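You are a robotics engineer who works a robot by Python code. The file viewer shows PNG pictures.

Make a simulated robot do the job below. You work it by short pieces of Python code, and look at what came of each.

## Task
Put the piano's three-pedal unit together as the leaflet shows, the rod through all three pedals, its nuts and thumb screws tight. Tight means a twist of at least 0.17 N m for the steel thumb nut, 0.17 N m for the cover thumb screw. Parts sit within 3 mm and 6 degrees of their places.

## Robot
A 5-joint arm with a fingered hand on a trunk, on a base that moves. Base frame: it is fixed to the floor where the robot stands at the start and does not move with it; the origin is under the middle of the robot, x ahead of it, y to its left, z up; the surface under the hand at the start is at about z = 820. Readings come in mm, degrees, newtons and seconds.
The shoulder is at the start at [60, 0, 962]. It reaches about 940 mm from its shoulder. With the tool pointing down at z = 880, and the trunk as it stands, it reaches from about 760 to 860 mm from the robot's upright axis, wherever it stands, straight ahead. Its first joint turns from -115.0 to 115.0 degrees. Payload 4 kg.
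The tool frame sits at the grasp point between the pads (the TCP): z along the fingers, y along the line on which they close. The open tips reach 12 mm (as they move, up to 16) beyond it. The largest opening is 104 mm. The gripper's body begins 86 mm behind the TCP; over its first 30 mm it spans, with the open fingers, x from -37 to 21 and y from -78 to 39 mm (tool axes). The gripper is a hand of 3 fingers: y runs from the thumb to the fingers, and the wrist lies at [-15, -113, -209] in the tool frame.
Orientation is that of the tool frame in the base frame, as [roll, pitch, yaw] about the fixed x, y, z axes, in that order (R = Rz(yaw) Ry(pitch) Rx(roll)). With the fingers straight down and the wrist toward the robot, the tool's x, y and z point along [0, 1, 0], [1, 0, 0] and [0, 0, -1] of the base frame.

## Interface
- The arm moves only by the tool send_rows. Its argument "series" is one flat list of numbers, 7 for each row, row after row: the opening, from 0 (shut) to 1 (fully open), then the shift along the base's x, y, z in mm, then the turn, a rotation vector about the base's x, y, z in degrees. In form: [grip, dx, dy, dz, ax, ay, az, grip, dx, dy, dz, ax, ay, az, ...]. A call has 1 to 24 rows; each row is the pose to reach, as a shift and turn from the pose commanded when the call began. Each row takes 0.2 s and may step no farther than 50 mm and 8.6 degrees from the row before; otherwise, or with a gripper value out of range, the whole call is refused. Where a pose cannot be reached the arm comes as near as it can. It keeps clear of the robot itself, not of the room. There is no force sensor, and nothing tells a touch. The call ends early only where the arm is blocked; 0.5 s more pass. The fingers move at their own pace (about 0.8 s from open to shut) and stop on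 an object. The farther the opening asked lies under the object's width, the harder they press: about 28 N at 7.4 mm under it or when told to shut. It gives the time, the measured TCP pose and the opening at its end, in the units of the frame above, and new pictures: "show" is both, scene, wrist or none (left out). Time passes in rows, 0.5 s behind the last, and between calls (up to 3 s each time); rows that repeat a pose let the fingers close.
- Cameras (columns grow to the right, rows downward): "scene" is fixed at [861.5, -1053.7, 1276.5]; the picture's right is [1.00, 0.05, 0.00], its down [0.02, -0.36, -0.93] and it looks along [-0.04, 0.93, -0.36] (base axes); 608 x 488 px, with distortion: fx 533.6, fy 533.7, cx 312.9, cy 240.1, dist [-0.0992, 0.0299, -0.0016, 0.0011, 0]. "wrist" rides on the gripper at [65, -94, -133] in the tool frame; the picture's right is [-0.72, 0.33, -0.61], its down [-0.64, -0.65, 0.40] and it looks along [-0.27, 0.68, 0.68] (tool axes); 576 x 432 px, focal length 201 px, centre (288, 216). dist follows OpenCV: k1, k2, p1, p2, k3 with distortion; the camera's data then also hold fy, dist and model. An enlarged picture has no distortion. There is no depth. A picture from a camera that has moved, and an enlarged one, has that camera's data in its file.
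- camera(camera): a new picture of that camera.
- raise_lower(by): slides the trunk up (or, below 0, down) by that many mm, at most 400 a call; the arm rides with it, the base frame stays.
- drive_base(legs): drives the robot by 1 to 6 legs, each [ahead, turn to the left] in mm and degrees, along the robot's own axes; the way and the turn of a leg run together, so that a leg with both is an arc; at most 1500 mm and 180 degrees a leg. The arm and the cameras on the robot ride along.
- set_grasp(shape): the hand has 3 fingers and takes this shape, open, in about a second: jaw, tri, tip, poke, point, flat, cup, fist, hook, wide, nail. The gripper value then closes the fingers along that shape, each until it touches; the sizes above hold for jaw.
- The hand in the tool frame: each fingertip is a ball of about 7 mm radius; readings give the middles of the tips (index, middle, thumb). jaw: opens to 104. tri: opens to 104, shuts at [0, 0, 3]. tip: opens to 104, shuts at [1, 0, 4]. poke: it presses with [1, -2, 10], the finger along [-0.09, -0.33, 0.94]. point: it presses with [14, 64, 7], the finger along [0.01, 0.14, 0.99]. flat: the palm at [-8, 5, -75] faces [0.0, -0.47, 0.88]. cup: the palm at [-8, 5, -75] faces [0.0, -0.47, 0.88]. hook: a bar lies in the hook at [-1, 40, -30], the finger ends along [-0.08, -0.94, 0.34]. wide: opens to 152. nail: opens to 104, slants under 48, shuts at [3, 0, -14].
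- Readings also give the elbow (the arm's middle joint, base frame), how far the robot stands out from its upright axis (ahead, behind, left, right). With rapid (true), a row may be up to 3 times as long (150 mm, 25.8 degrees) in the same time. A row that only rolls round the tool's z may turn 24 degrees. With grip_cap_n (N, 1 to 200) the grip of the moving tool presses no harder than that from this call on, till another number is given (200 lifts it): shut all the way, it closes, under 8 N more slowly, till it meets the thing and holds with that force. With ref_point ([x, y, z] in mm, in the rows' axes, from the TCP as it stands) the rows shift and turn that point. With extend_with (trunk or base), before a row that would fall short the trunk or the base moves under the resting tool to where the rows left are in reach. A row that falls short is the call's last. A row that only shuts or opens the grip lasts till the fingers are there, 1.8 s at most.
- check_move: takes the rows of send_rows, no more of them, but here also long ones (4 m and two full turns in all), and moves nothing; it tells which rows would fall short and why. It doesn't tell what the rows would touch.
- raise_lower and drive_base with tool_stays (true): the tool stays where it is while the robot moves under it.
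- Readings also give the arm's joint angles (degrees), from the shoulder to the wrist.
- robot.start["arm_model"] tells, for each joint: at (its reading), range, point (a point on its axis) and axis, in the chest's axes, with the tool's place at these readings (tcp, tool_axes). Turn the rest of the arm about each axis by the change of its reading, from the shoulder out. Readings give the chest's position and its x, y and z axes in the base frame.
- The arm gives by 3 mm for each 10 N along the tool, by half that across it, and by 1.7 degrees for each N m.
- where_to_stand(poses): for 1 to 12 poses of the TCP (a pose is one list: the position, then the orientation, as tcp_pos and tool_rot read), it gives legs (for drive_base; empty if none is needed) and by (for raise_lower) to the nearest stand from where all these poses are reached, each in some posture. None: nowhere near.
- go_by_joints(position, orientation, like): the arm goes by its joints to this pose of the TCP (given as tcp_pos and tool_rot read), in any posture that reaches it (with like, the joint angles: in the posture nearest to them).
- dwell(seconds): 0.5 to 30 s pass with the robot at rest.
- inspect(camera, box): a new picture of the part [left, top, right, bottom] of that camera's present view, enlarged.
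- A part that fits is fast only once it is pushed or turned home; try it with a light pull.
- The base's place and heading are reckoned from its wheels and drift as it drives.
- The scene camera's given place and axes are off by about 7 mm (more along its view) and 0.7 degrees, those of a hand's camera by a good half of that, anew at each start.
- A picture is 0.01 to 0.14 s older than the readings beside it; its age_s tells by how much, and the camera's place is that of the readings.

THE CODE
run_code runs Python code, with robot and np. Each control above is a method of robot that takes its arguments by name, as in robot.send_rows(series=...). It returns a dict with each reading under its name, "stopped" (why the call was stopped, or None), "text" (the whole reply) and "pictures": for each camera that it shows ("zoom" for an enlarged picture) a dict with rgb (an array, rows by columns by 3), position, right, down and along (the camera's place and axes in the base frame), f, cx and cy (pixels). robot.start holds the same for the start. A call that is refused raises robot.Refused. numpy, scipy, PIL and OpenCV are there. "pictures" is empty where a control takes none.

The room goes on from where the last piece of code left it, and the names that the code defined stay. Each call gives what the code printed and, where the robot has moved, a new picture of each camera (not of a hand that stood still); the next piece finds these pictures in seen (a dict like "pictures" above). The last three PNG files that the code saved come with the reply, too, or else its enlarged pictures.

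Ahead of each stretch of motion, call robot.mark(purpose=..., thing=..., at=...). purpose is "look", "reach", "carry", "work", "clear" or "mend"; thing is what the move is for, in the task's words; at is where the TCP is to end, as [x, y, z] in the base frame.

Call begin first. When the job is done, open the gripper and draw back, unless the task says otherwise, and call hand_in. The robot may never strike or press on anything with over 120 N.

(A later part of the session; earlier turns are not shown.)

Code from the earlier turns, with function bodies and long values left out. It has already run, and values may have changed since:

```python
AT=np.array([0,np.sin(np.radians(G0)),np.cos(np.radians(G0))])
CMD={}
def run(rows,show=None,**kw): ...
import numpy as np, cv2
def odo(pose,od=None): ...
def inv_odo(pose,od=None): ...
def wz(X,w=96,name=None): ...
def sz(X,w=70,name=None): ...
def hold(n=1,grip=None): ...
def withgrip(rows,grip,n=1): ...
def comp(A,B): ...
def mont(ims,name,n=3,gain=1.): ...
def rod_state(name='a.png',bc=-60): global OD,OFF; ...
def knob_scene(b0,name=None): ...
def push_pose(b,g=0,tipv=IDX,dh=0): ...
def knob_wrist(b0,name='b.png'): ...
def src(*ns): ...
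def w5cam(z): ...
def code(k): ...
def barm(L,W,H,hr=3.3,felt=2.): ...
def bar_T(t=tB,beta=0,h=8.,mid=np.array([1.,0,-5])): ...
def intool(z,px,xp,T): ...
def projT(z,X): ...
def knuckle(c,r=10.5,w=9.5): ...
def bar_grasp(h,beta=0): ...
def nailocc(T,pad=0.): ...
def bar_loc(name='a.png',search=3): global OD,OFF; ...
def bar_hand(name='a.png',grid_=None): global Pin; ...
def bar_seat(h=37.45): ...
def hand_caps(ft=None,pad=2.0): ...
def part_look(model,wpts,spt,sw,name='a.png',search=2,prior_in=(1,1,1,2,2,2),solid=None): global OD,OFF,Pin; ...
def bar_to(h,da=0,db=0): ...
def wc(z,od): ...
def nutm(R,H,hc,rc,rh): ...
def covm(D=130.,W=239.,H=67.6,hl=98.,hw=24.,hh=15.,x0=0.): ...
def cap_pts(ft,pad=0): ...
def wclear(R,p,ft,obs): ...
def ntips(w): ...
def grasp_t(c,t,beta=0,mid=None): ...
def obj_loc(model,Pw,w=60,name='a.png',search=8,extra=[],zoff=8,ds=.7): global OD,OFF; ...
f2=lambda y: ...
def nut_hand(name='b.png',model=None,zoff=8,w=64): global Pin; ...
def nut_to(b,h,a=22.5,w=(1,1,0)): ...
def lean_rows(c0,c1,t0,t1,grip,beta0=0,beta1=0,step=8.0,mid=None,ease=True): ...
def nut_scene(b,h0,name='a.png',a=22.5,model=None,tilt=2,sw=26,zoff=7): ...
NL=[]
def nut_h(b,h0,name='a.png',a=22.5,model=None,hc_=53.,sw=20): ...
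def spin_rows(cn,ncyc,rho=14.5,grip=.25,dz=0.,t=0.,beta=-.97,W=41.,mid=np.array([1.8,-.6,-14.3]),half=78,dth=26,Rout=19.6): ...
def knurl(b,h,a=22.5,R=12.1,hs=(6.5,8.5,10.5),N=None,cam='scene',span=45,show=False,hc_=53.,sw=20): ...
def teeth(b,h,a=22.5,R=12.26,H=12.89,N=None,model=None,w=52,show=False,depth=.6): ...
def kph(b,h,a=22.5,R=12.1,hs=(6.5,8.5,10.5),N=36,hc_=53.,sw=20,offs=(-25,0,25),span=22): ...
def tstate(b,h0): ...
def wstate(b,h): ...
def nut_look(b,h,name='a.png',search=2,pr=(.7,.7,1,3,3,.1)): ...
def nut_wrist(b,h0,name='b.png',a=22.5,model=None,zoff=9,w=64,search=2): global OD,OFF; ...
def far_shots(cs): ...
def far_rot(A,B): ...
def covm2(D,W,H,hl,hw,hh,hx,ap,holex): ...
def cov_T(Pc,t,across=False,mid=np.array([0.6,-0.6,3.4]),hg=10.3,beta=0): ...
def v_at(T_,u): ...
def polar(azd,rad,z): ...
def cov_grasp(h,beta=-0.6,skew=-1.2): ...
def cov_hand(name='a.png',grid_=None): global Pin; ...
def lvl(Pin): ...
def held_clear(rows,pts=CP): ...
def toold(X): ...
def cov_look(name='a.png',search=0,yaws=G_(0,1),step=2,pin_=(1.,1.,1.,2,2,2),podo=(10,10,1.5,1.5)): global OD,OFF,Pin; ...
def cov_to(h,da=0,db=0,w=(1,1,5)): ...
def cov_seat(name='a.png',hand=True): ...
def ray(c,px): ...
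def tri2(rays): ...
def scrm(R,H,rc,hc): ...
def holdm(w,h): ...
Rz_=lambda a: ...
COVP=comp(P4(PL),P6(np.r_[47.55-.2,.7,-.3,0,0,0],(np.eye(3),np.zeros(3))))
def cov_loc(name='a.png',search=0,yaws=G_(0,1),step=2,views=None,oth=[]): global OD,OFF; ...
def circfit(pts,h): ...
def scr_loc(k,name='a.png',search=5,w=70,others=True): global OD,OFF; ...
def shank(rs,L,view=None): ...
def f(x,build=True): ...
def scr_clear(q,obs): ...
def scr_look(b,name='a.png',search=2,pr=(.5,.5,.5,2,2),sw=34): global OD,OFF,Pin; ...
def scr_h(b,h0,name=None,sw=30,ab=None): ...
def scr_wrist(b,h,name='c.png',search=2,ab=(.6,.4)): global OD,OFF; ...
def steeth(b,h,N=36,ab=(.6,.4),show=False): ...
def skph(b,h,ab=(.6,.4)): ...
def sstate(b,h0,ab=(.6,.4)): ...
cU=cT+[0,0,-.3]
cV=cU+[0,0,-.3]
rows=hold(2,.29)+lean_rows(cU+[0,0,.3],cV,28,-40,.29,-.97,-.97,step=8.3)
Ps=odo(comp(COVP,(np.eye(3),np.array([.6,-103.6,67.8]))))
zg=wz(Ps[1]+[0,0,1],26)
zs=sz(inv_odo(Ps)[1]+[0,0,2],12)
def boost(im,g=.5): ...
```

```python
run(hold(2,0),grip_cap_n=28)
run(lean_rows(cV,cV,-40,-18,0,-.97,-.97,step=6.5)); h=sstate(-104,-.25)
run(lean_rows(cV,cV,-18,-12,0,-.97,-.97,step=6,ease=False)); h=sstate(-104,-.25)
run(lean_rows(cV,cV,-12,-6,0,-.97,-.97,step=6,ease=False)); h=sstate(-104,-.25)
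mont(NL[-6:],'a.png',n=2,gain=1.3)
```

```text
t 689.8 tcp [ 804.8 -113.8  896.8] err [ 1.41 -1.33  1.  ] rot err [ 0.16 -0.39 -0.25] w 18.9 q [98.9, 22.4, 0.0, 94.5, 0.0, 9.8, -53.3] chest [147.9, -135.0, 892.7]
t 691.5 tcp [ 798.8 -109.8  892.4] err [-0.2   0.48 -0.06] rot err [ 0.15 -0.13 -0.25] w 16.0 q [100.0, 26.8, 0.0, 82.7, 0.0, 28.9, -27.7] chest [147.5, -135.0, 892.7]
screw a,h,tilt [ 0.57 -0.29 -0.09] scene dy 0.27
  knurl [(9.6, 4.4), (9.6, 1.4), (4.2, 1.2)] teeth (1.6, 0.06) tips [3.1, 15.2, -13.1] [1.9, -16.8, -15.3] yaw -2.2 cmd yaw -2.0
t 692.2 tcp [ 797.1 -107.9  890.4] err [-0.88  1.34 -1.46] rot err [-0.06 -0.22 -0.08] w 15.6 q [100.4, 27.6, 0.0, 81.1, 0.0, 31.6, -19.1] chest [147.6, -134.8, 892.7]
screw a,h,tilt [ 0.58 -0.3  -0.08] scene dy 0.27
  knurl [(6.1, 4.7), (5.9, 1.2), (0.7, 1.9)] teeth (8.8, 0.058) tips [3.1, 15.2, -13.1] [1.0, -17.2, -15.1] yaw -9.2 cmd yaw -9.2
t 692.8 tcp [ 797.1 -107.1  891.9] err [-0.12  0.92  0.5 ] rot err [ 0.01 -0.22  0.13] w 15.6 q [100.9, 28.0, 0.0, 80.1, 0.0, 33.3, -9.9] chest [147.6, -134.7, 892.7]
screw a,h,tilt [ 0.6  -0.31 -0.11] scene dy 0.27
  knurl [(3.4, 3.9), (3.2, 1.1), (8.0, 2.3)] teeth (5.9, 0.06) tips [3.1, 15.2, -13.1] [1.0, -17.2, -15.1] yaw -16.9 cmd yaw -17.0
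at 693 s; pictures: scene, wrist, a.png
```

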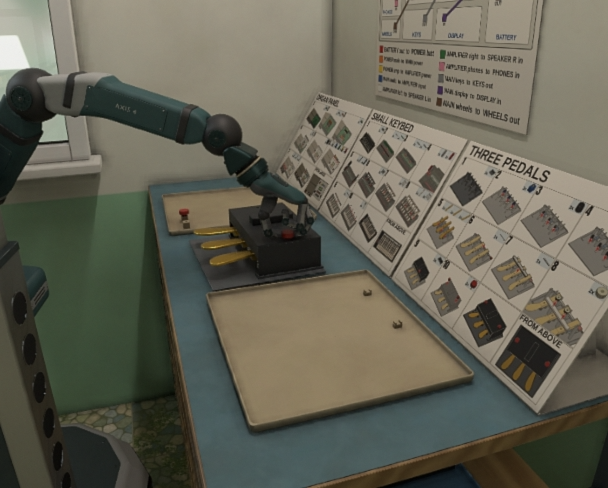

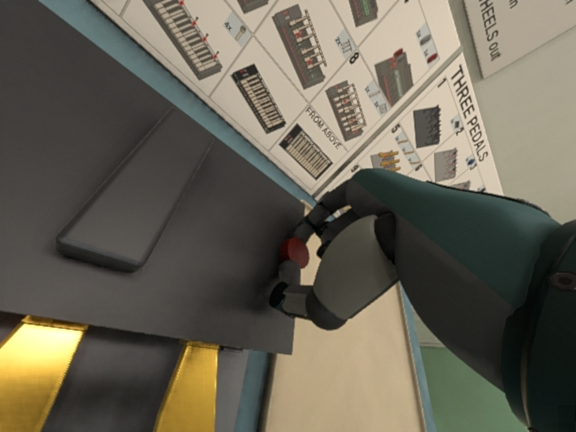

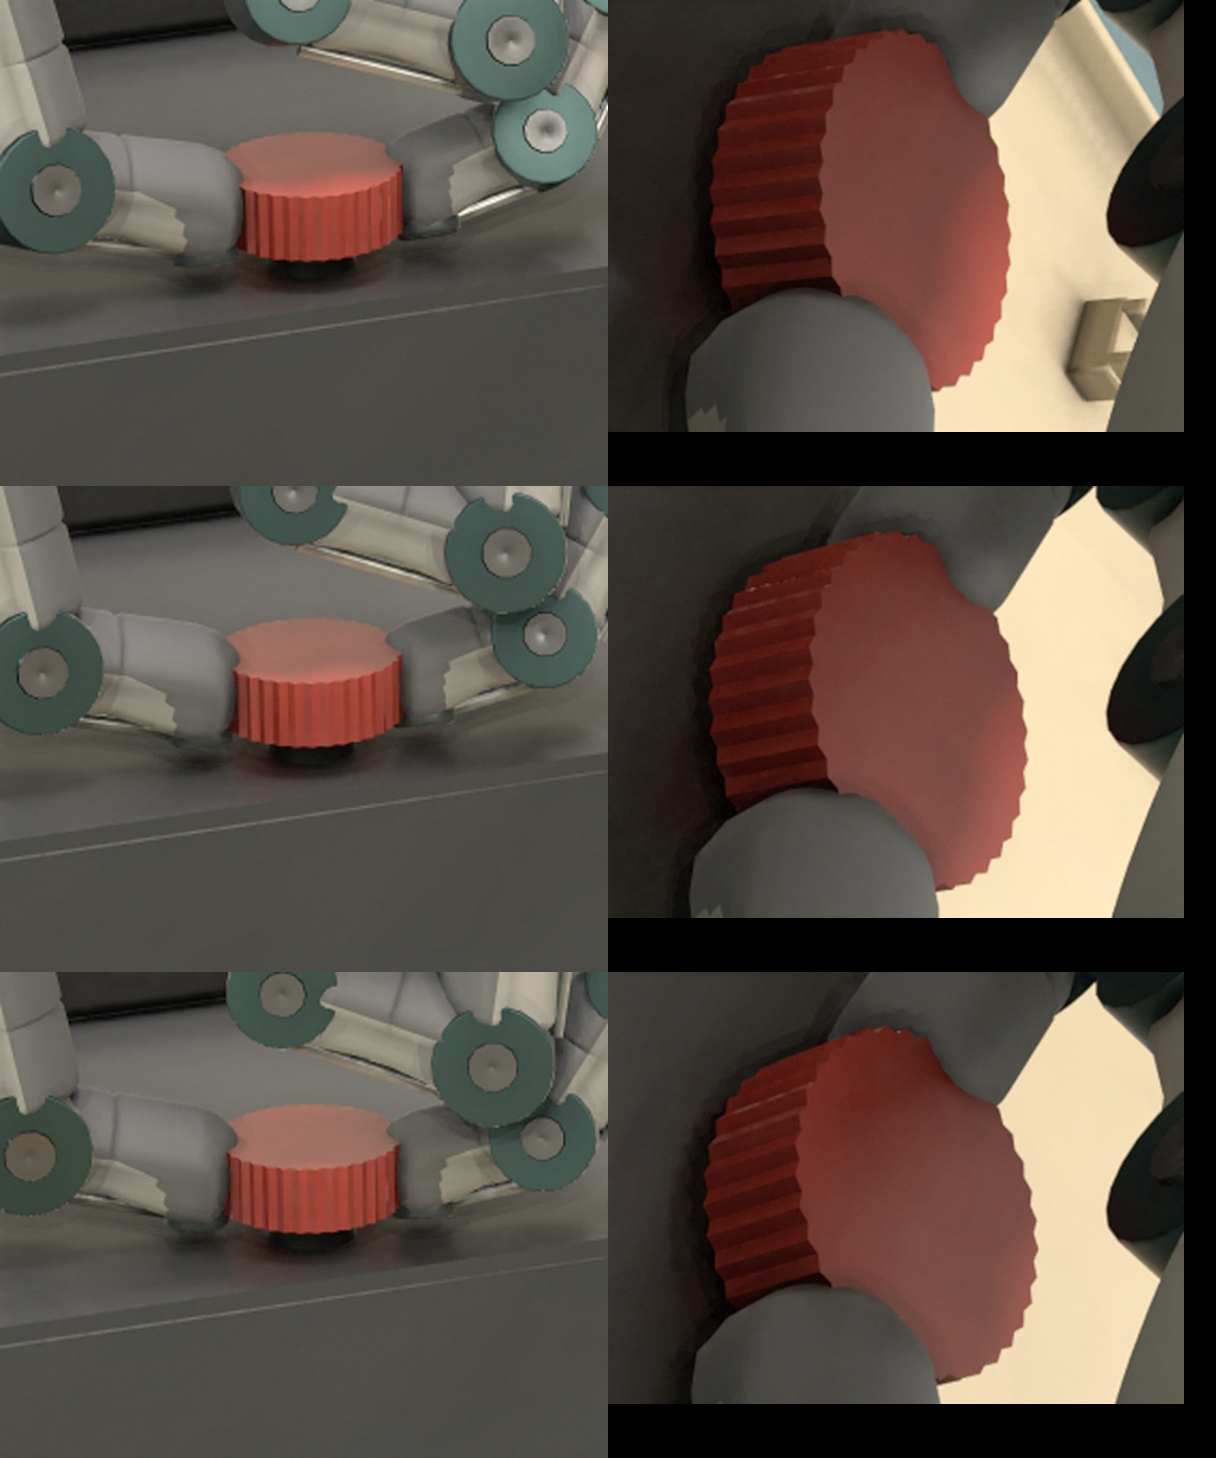

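```python
run(lean_rows(cV,cV+[0,0,.2],-6,12,0,-.97,-.97,step=6.5,ease=False)); h=sstate(-104,-.3)
run(lean_rows(cV+[0,0,.2],cV+[0,0,.3],12,18,0,-.97,-.97,step=6,ease=False)); h=sstate(-104,-.3)
run(lean_rows(cV+[0,0,.3],cV+[0,0,.5],18,26,0,-.97,-.97,step=6,ease=False)); h=sstate(-104,-.3)
mont(NL[-6:],'a.png',n=2,gain=1.3)
```

```text
t 694.2 tcp [ 796.7 -104.   890.5] err [-0.53 -0.03 -0.68] rot err [ 0.19 -0.08 -0.04] w 16.1 q [101.9, 26.4, 0.0, 84.0, 0.0, 29.9, 19.1] chest [147.5, -134.9, 892.7]
screw a,h,tilt [ 0.51 -0.43  0.47] scene dy 0.29
  knurl [(5.0, 2.1), (0.1, 1.8), (9.7, 3.9)] teeth (7.6, 0.079) tips [3.1, 15.2, -13.1] [1.0, -17.2, -15.1] yaw -41.0 cmd yaw -41.0
t 694.9 tcp [ 797.7 -103.2  890.4] err [-0.27 -0.42 -1.06] rot err [ 0.1  -0.03 -0.15] w 16.1 q [102.2, 25.2, 0.0, 87.0, 0.0, 26.4, 28.0] chest [147.6, -134.9, 892.7]
screw a,h,tilt [ 0.44 -0.52  0.78] scene dy 0.28
  knurl [(0.8, 1.5), (5.9, 2.0), (4.9, 0.7)] teeth (3.4, 0.09) tips [3.1, 15.2, -13.1] [1.0, -17.2, -15.1] yaw -48.1 cmd yaw -48.0
t 695.6 tcp [799.3 -99.8 891.1] err [-0.01  1.66 -1.03] rot err [-0.12  0.17  0.16] w 15.6 q [102.3, 23.5, 0.0, 91.5, 0.0, 20.1, 38.2] chest [148.0, -134.6, 892.7]
screw a,h,tilt [ 0.41 -0.43  0.06] scene dy 0.27
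  knurl [(2.5, 0.6), (7.7, 0.4), (8.9, 0.1)] teeth (4.5, 0.083) tips [3.1, 15.2, -13.1] [1.2, -17.2, -15.7] yaw -55.8 cmd yaw -56.0
at 696 s; pictures: scene, wrist, a.png
```

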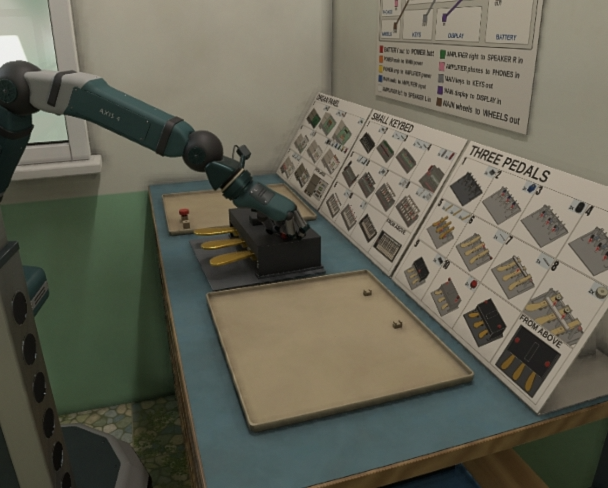

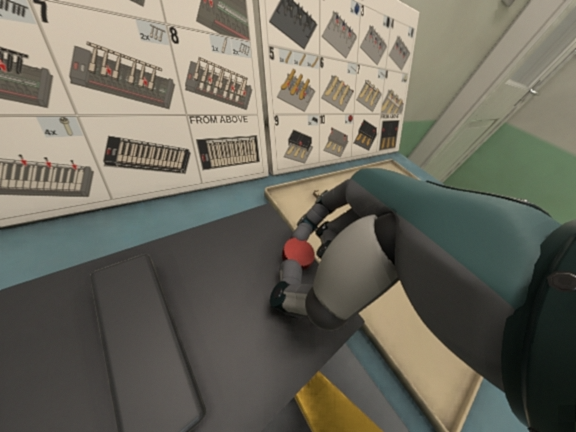

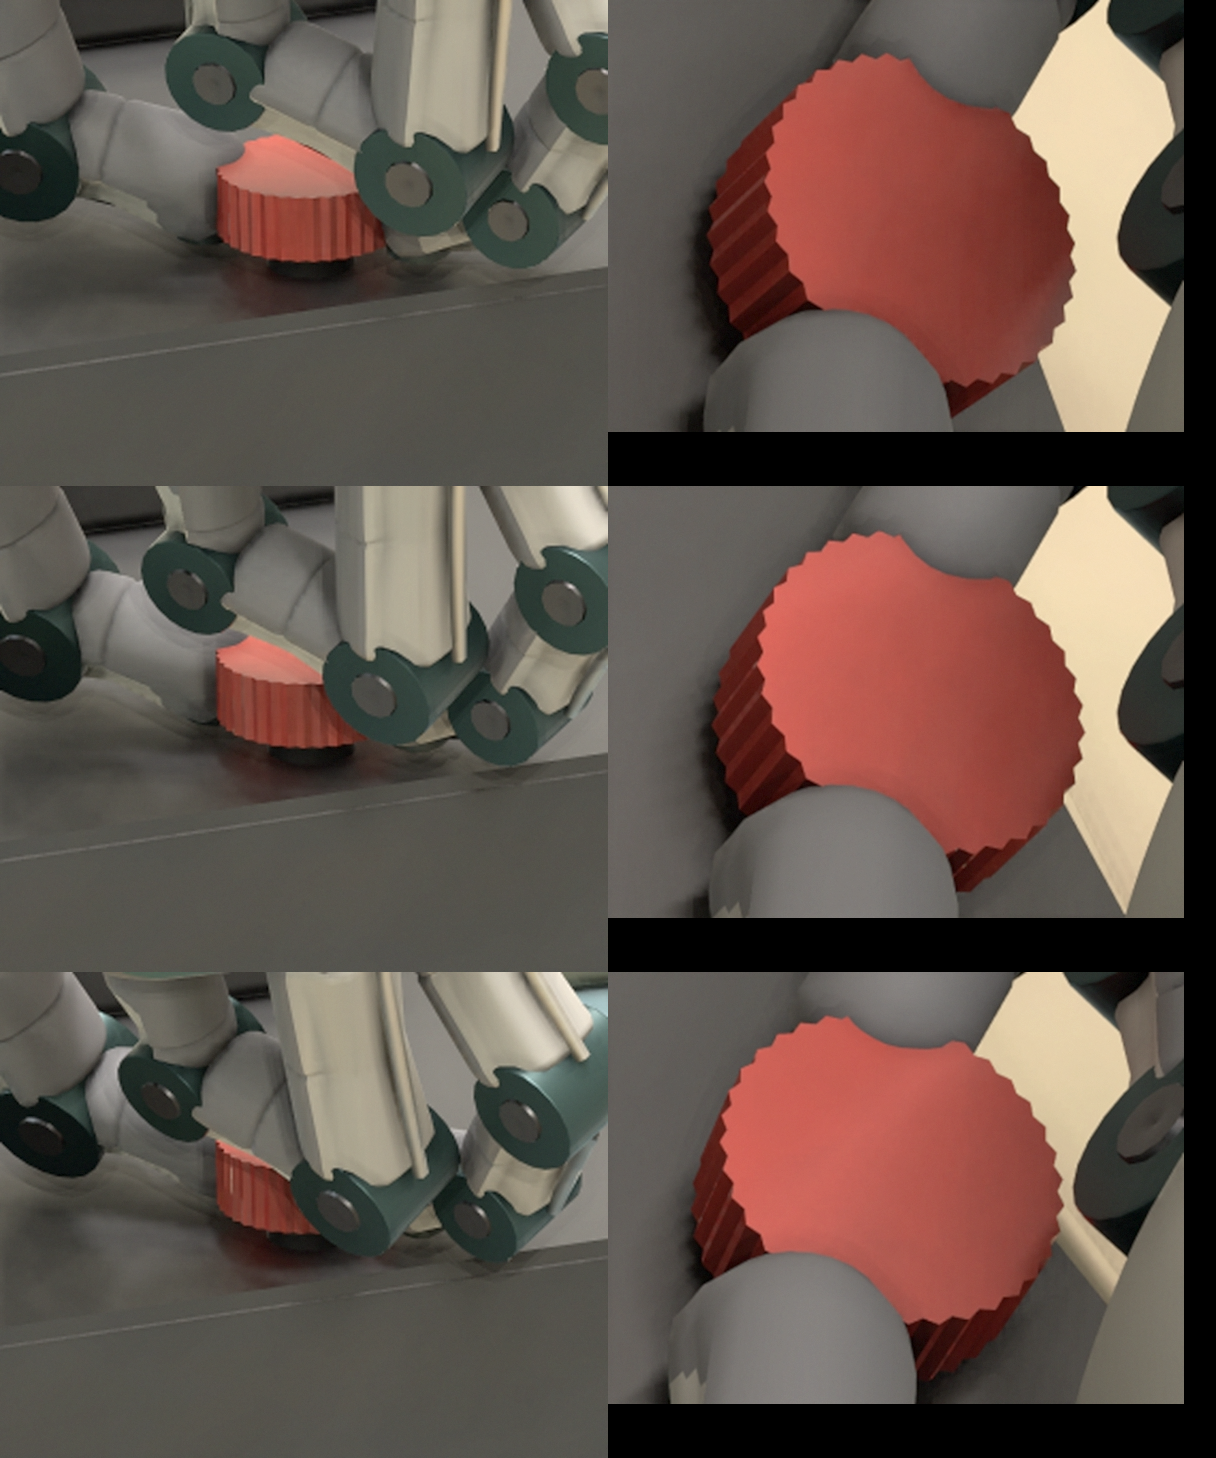

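```python
FC=[(330,70),(200,100),(460,60),(80,100)]
A=far_shots(FC); run(hold(2,.29)); B=far_shots(FC); w=far_rot(A,B); h=sstate(-104,-.4)
cW=cV+[0,0,.2]
rows=lean_rows(cV+[0,0,.5],cW,26,-32,.29,-.97,-.97,step=8.3); rows=withgrip(rows,0,3); run(rows); h=sstate(-104,-.4)
run(lean_rows(cW,cW,-32,-20,0,-.97,-.97,step=6.5,ease=False)); h=sstate(-104,-.4)
run(lean_rows(cW,cW,-20,-14,0,-.97,-.97,step=6,ease=False)); h=sstate(-104,-.4)
run(lean_rows(cW,cW,-14,-8,0,-.97,-.97,step=6,ease=False)); h=sstate(-104,-.4)
mont(NL[-6:],'a.png',n=2,gain=1.3)
```

```text
t 696.8 tcp [ 799.3 -100.9  890.9] err [-0.01  0.56 -1.23] rot err [-0.09  0.04  0.21] w 32.2 q [102.4, 23.4, 0.0, 91.7, 0.0, 20.0, 38.1] chest [147.7, -134.6, 892.7]
  shift px [-13.39   4.15] 38 dir [ 0.43 -0.55 -0.72]
  shift px [-11.27   6.38] 39 dir [ 0.43 -0.55 -0.72]
  shift px [-9.92 -6.82] 3 dir [ 0.43 -0.55 -0.72]
  shift px [-11.9   10.81] 40 dir [ 0.43 -0.55 -0.72]
hand was turned by (deg, base axes) [-0.03  0.27  0.43]
screw a,h,tilt [ 0.52 -0.42  0.49] scene dy 0.28
  knurl [(4.4, 0.2), (0.0, 0.0), (0.0, 0.0)] teeth (4.9, 0.083) tips [2.1, 23.3, -13.7] [2.7, -22.5, -14.1] yaw -55.8 cmd yaw -56.0
t 701.2 tcp [ 799.9 -112.4  895.4] err [-1.93 -0.49  0.81] rot err [-0.07  0.1  -0.04] w 17.6 q [99.1, 23.9, 0.0, 89.8, 0.0, 18.2, -45.3] chest [147.5, -134.6, 892.7]
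screw a,h,tilt [ 0.69 -0.3  -0.18] scene dy 0.32
  knurl [(3.4, 4.8), (3.2, 2.2), (8.0, 1.3)] teeth (5.4, 0.066) tips [2.9, 16.2, -14.6] [2.4, -17.8, -14.7] yaw 11.5 cmd yaw 11.6
t 702.2 tcp [ 799.7 -109.2  893.9] err [0.32 1.38 1.01] rot err [-0.04 -0.18  0.2 ] w 17.0 q [99.8, 26.3, 0.0, 83.7, 0.0, 27.4, -30.8] chest [147.7, -134.9, 892.7]
screw a,h,tilt [ 0.65 -0.36 -0.05] scene dy 0.28
  knurl [(8.5, 5.0), (8.2, 1.6), (2.8, 1.3)] teeth (2.2, 0.077) tips [2.4, 15.2, -13.7] [1.7, -17.8, -14.4] yaw 0.4 cmd yaw 0.2
t 702.9 tcp [ 799.  -108.6  893.3] err [0.7  1.01 1.06] rot err [ 0.22 -0.05 -0.13] w 17.0 q [100.2, 27.5, 0.0, 81.2, 0.0, 31.2, -21.9] chest [147.6, -135.0, 892.7]
screw a,h,tilt [ 0.59 -0.39 -0.16] scene dy 0.27
  knurl [(2.3, 4.7), (2.1, 1.1), (6.7, 2.0)] teeth (5.1, 0.071) tips [2.4, 15.2, -13.7] [-0.2, -17.3, -14.8] yaw -6.8 cmd yaw -6.7
t 703.6 tcp [ 798.  -107.6  892.8] err [0.56 0.85 1.06] rot err [ 0.06 -0.51 -0.06] w 17.0 q [100.6, 27.7, 0.0, 80.5, 0.0, 32.5, -12.7] chest [147.6, -135.0, 892.7]
screw a,h,tilt [ 0.59 -0.4  -0.04] scene dy 0.27
  knurl [(5.5, 4.7), (5.5, 1.0), (9.9, 2.2)] teeth (8.5, 0.076) tips [3.0, 15.8, -14.0] [-0.2, -17.3, -14.8] yaw -14.4 cmd yaw -14.3
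at 704 s; pictures: scene, wrist, a.png
```

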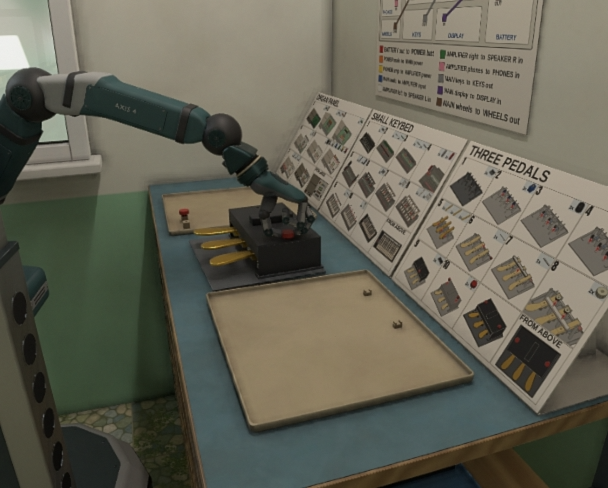

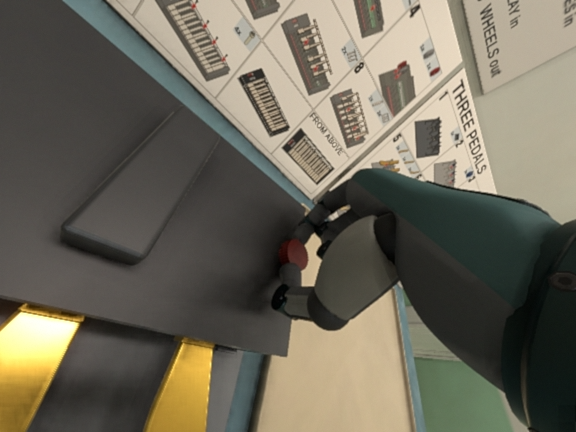

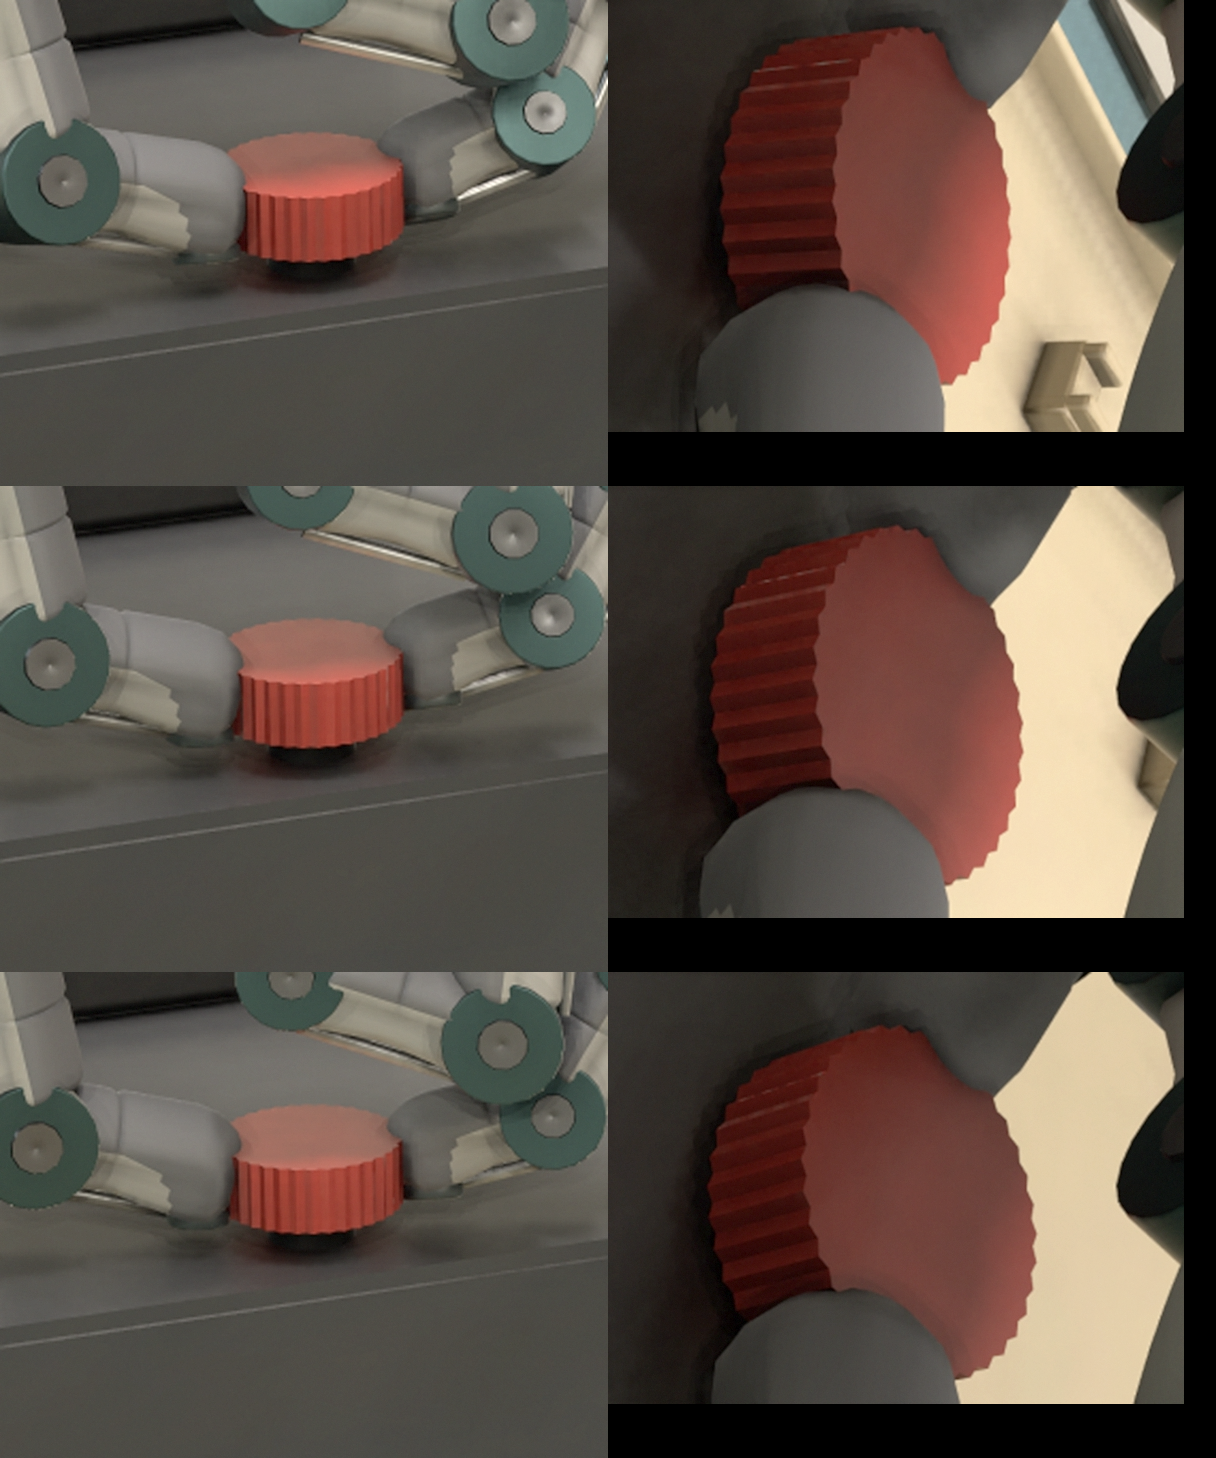

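```python
t0=-8
for t1,dz in ((-1,0),(6,.1),(13,.2)):
    run(lean_rows(cW,cW+[0,0,dz],t0,t1,0,-.97,-.97,step=6,ease=False)); cW=cW+[0,0,dz]; t0=t1; h=sstate(-104,-.4)
mont(NL[-6:],'a.png',n=2,gain=1.3)
```

```text
t 704.3 tcp [ 797.6 -106.5  893.6] err [0.74 0.41 2.25] rot err [-0.02 -0.43  0.1 ] w 17.1 q [101.1, 27.9, 0.0, 80.2, 0.0, 33.5, -1.7] chest [147.6, -135.0, 892.7]
screw a,h,tilt [ 0.58 -0.39 -0.03] scene dy 0.27
  knurl [(2.1, 4.2), (0.7, 0.2), (6.6, 3.7)] teeth (5.1, 0.073) tips [2.6, 15.7, -13.6] [-0.2, -17.3, -14.8] yaw -23.7 cmd yaw -23.8
t 705.0 tcp [ 797.1 -104.9  893.3] err [0.27 0.39 2.03] rot err [ 0.11 -0.45  0.  ] w 17.1 q [101.5, 27.2, 0.0, 81.8, 0.0, 32.1, 9.8] chest [147.6, -135.2, 892.7]
screw a,h,tilt [ 0.54 -0.38  0.12] scene dy 0.29
  knurl [(7.3, 4.3), (2.3, 0.6), (1.9, 3.7)] teeth (9.8, 0.066) tips [2.6, 15.7, -13.6] [-1.5, -18.2, -13.3] yaw -33.3 cmd yaw -33.2
t 705.7 tcp [ 797.9 -102.9  892.4] err [0.56 0.86 0.9 ] rot err [-0.17 -0.46  0.11] w 16.8 q [101.9, 26.0, 0.0, 84.7, 0.0, 29.0, 20.3] chest [147.6, -135.2, 892.7]
screw a,h,tilt [ 0.53 -0.49  0.43] scene dy 0.29
  knurl [(3.4, 2.9), (8.1, 1.2), (8.0, 3.8)] teeth (6.2, 0.083) tips [2.6, 15.7, -13.6] [-0.4, -17.5, -14.8] yaw -42.0 cmd yaw -42.1
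at 706 s; pictures: scene, wrist, a.png
```

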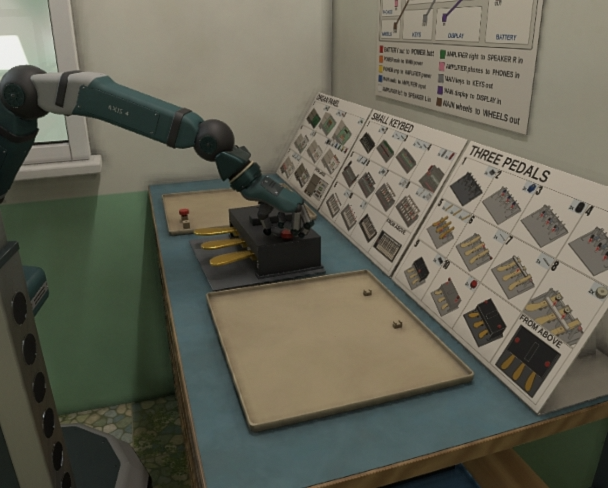

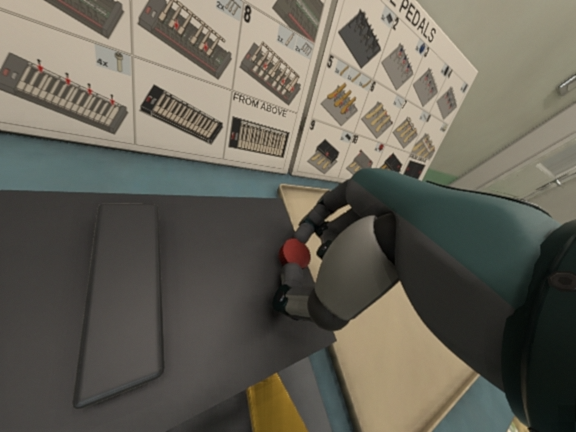

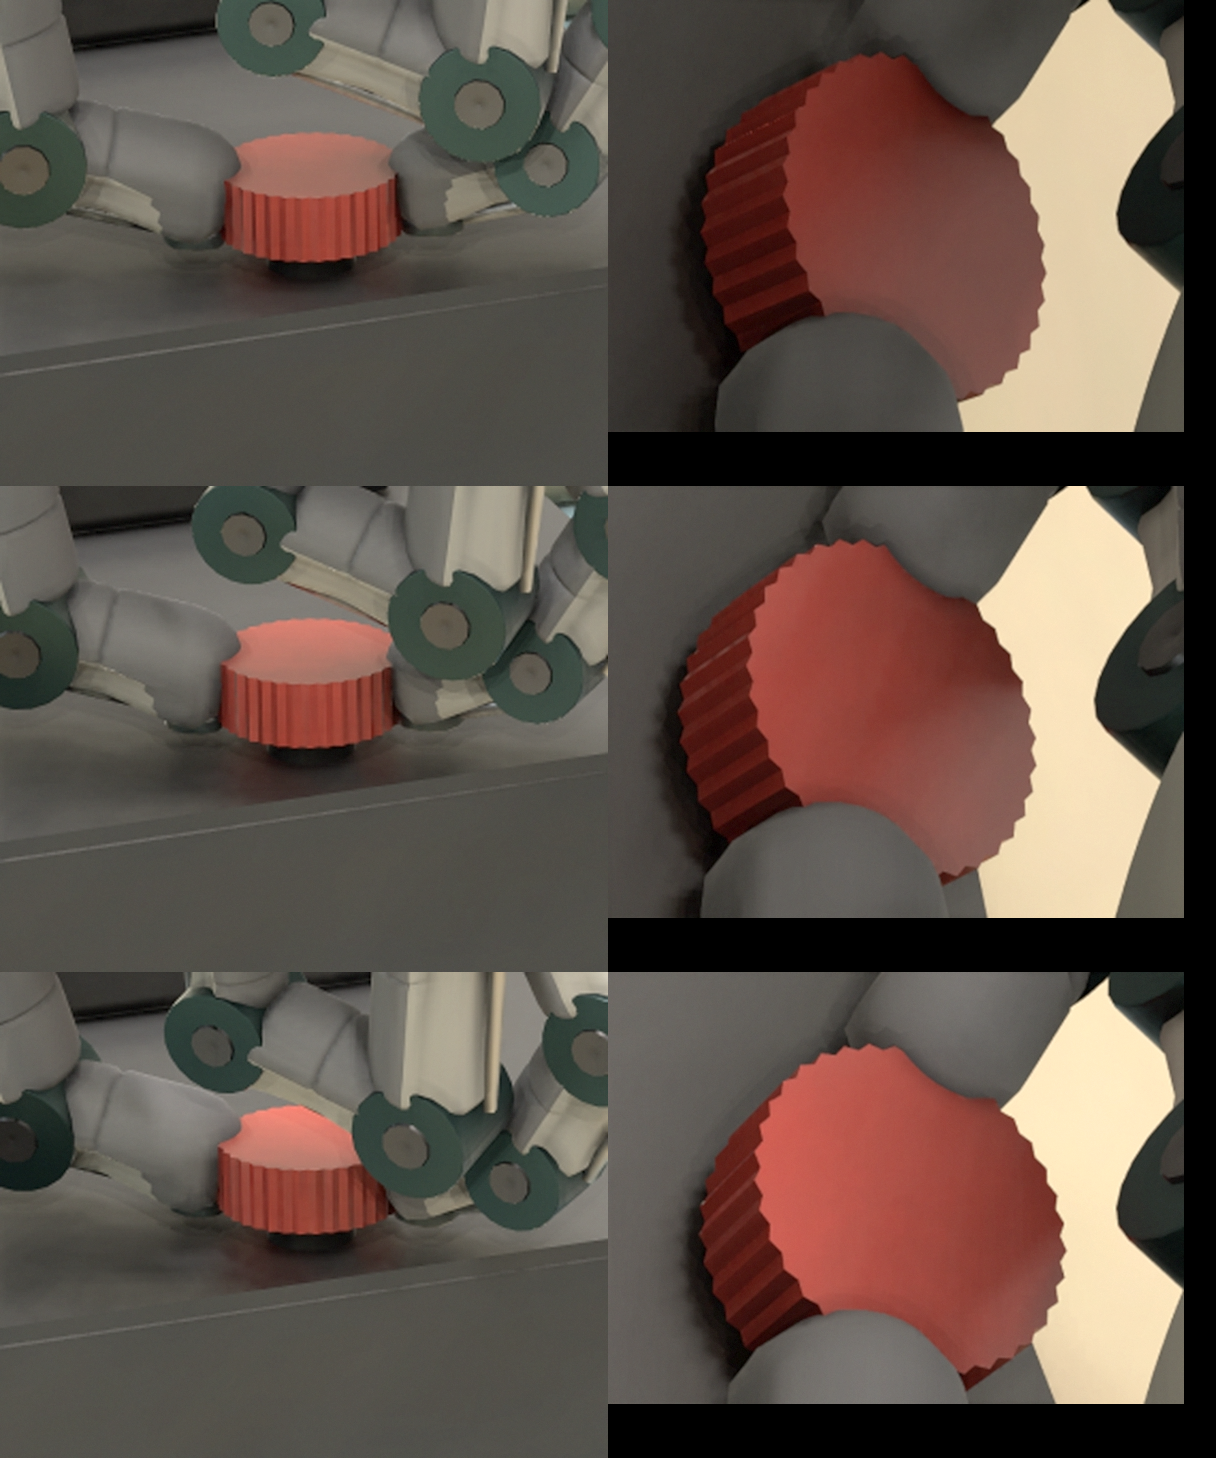

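```python
for t1,dz in ((19,.1),(25,.1)):
    run(lean_rows(cW,cW+[0,0,dz],t0,t1,0,-.97,-.97,step=6,ease=False)); cW=cW+[0,0,dz]; t0=t1; h=sstate(-104,-.4)
A=far_shots(FC); run(hold(2,.29)); B=far_shots(FC); w=far_rot(A,B); h=sstate(-104,-.4)
print('roll axis',CMD['R']@AT,'pinch axis',CMD['R'][:,1])
mont(NL[-6:],'a.png',n=2,gain=1.3); mont([a['rgb'] for a in A],'b.png',n=4)
```

```text
t 706.4 tcp [ 799.1 -102.9  893.4] err [ 0.98 -0.3   1.6 ] rot err [-0.21 -0.19  0.2 ] w 16.5 q [102.2, 24.8, 0.0, 87.6, 0.0, 25.5, 28.8] chest [147.6, -135.1, 892.7]
screw a,h,tilt [ 0.45 -0.51  0.66] scene dy 0.28
  knurl [(8.3, 1.2), (3.4, 2.0), (3.3, 0.7)] teeth (1.2, 0.082) tips [2.0, 15.6, -13.4] [-1.1, -17.0, -14.6] yaw -48.8 cmd yaw -49.0
t 707.2 tcp [ 797.4 -100.8  890.9] err [-1.72  0.8  -1.36] rot err [-0.11 -0.18  0.01] w 15.9 q [102.4, 23.4, 0.0, 91.5, 0.0, 20.5, 36.9] chest [147.6, -135.0, 892.7]
screw a,h,tilt [ 0.41 -0.52  0.36] scene dy 0.27
  knurl [(0.5, 1.5), (0.8, 0.4), (0.0, 0.0)] teeth (2.3, 0.079) tips [2.0, 15.6, -13.4] [-0.1, -17.0, -14.7] yaw -55.0 cmd yaw -55.1
t 708.3 tcp [ 798.2 -101.9  892.5] err [-0.92 -0.3   0.24] rot err [-0.06 -0.1  -0.15] w 31.0 q [102.5, 23.4, 0.0, 91.3, 0.0, 20.7, 37.0] chest [147.6, -134.5, 892.7]
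  shift px [-5.74 -0.35] 40 dir [ 0.43 -0.55 -0.72]
  shift px [-6.72  1.97] 40 dir [ 0.43 -0.55 -0.72]
  shift px [-3.7  -5.03] 4 dir [ 0.43 -0.55 -0.72]
  shift px [-10.14   5.12] 38 dir [ 0.43 -0.55 -0.72]
hand was turned by (deg, base axes) [-0.07  0.1   0.27]
screw a,h,tilt [ 0.51 -0.42  0.4 ] scene dy 0.28
  knurl [(0.0, 0.0), (0.0, 0.0), (0.0, 0.0)] teeth (1.6, 0.075) tips [1.7, 22.4, -14.8] [0.7, -22.5, -14.9] yaw -55.2 cmd yaw -55.1
roll axis [ 0.7  -0.06 -0.71] pinch axis [ 0.83 -0.56  0.02]
at 708 s; pictures: scene, wrist, a.png
```

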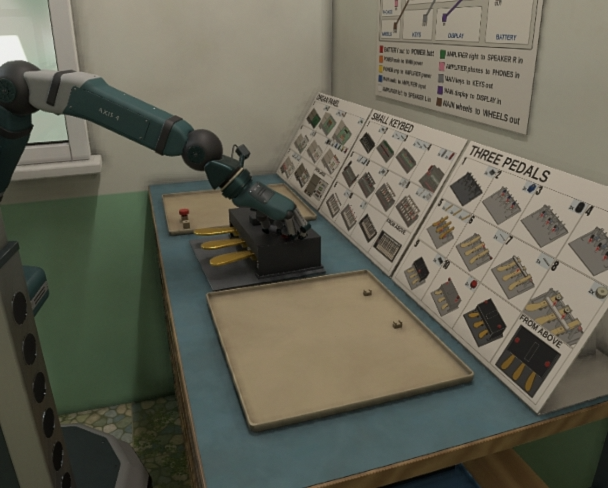

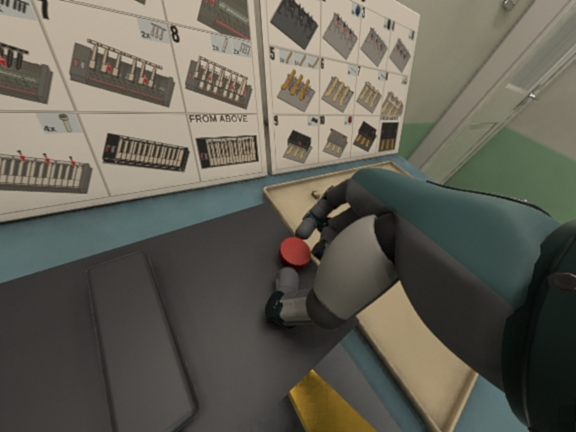

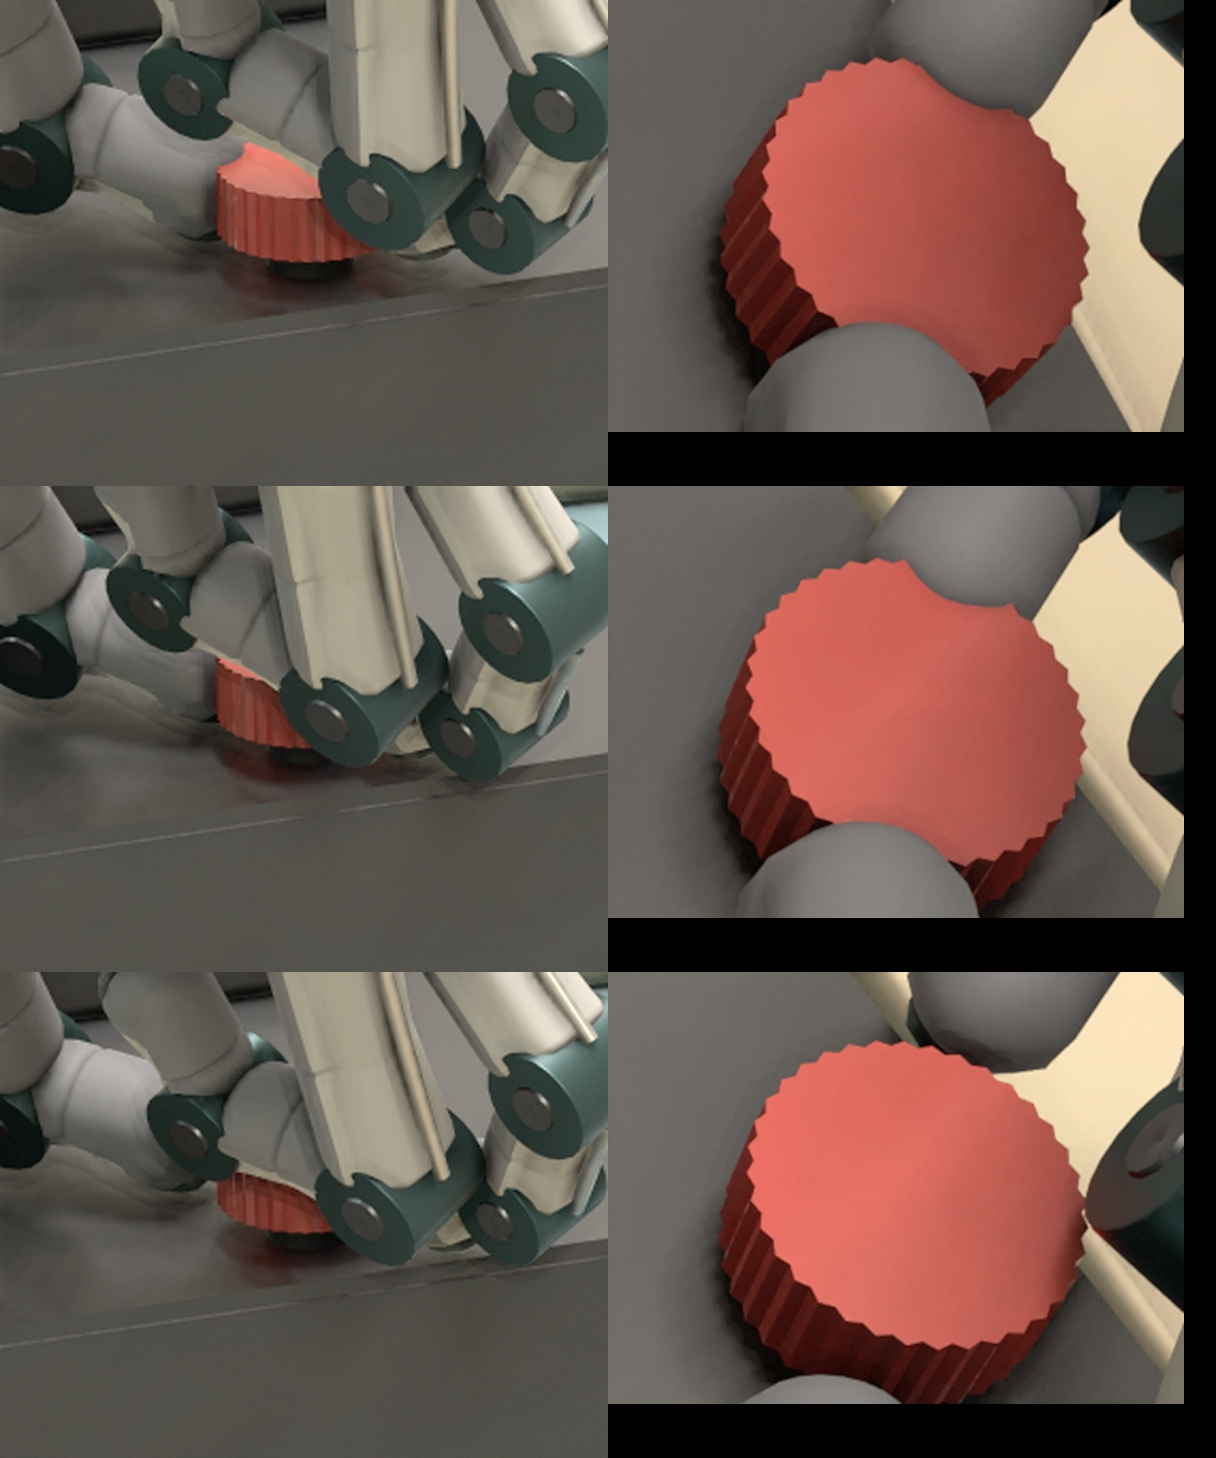

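```python
cX=cV+[0,0,.1]
rows=lean_rows(cW,cX,25,-30,.29,-.97,-.97,step=8.3); rows=withgrip(rows,0,3); run(rows); h=sstate(-104,-.4)
t0=-30
for t1 in (-22,-15,-9,-3):
    run(lean_rows(cX,cX,t0,t1,0,-.97,-.97,step=6,ease=False)); t0=t1; h=sstate(-104,-.4)
mont(NL[-6:],'a.png',n=2,gain=1.3)
```

```text
t 712.9 tcp [ 801.1 -111.4  896.8] err [-0.32  0.34  2.63] rot err [ 0.2  -0.16 -0.21] w 16.8 q [99.3, 24.3, 0.0, 88.7, 0.0, 19.8, -42.9] chest [147.5, -134.6, 892.7]
screw a,h,tilt [ 0.64 -0.35  0.  ] scene dy 0.31
  knurl [(0.0, 4.9), (9.7, 1.8), (4.4, 0.8)] teeth (2.1, 0.054) tips [3.4, 16.4, -13.0] [1.8, -18.2, -14.9] yaw 9.7 cmd yaw 9.9
t 713.8 tcp [ 799.6 -109.3  894.4] err [-0.18  1.55  1.37] rot err [ 0.03 -0.34 -0.12] w 16.1 q [99.6, 25.9, 0.0, 84.6, 0.0, 26.0, -33.3] chest [147.5, -135.1, 892.7]
screw a,h,tilt [ 0.6  -0.38 -0.02] scene dy 0.29
  knurl [(0.2, 4.9), (0.0, 1.7), (4.6, 0.8)] teeth (2.6, 0.076) tips [3.0, 14.9, -12.5] [0.3, -18.5, -12.8] yaw 2.2 cmd yaw 2.3
t 714.6 tcp [ 799.  -108.8  893.7] err [0.53 0.98 1.46] rot err [-0.09 -0.42  0.14] w 16.1 q [100.1, 27.1, 0.0, 81.8, 0.0, 30.2, -23.7] chest [147.6, -135.1, 892.7]
screw a,h,tilt [ 0.51 -0.4  -0.03] scene dy 0.27
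  knurl [(0.4, 4.9), (0.3, 1.5), (4.9, 1.4)] teeth (3.0, 0.068) tips [4.1, 15.2, -12.1] [0.3, -18.5, -12.8] yaw -5.3 cmd yaw -5.5
t 715.4 tcp [ 797.3 -107.5  893.5] err [-0.26  1.15  1.79] rot err [-0.13 -0.53  0.35] w 16.1 q [100.4, 27.8, 0.0, 80.5, 0.0, 32.3, -14.7] chest [147.4, -135.3, 892.7]
screw a,h,tilt [ 0.5  -0.41  0.05] scene dy 0.27
  knurl [(1.4, 5.3), (1.1, 0.8), (5.9, 3.1)] teeth (4.3, 0.071) tips [3.2, 14.8, -12.5] [-0.9, -17.3, -14.2] yaw -12.7 cmd yaw -13.0
t 716.1 tcp [ 797.8 -105.   893.2] err [0.82 2.36 1.86] rot err [-0.2  -0.23  0.18] w 16.6 q [100.9, 28.1, 0.0, 79.8, 0.0, 33.8, -5.1] chest [147.7, -135.2, 892.7]
screw a,h,tilt [ 0.59 -0.41 -0.06] scene dy 0.27
  knurl [(4.9, 5.3), (4.9, 1.2), (9.5, 3.8)] teeth (7.9, 0.08) tips [3.2, 14.8, -12.5] [0.1, -18.0, -14.4] yaw -20.8 cmd yaw -21.0
at 716 s; pictures: scene, wrist, a.png
```

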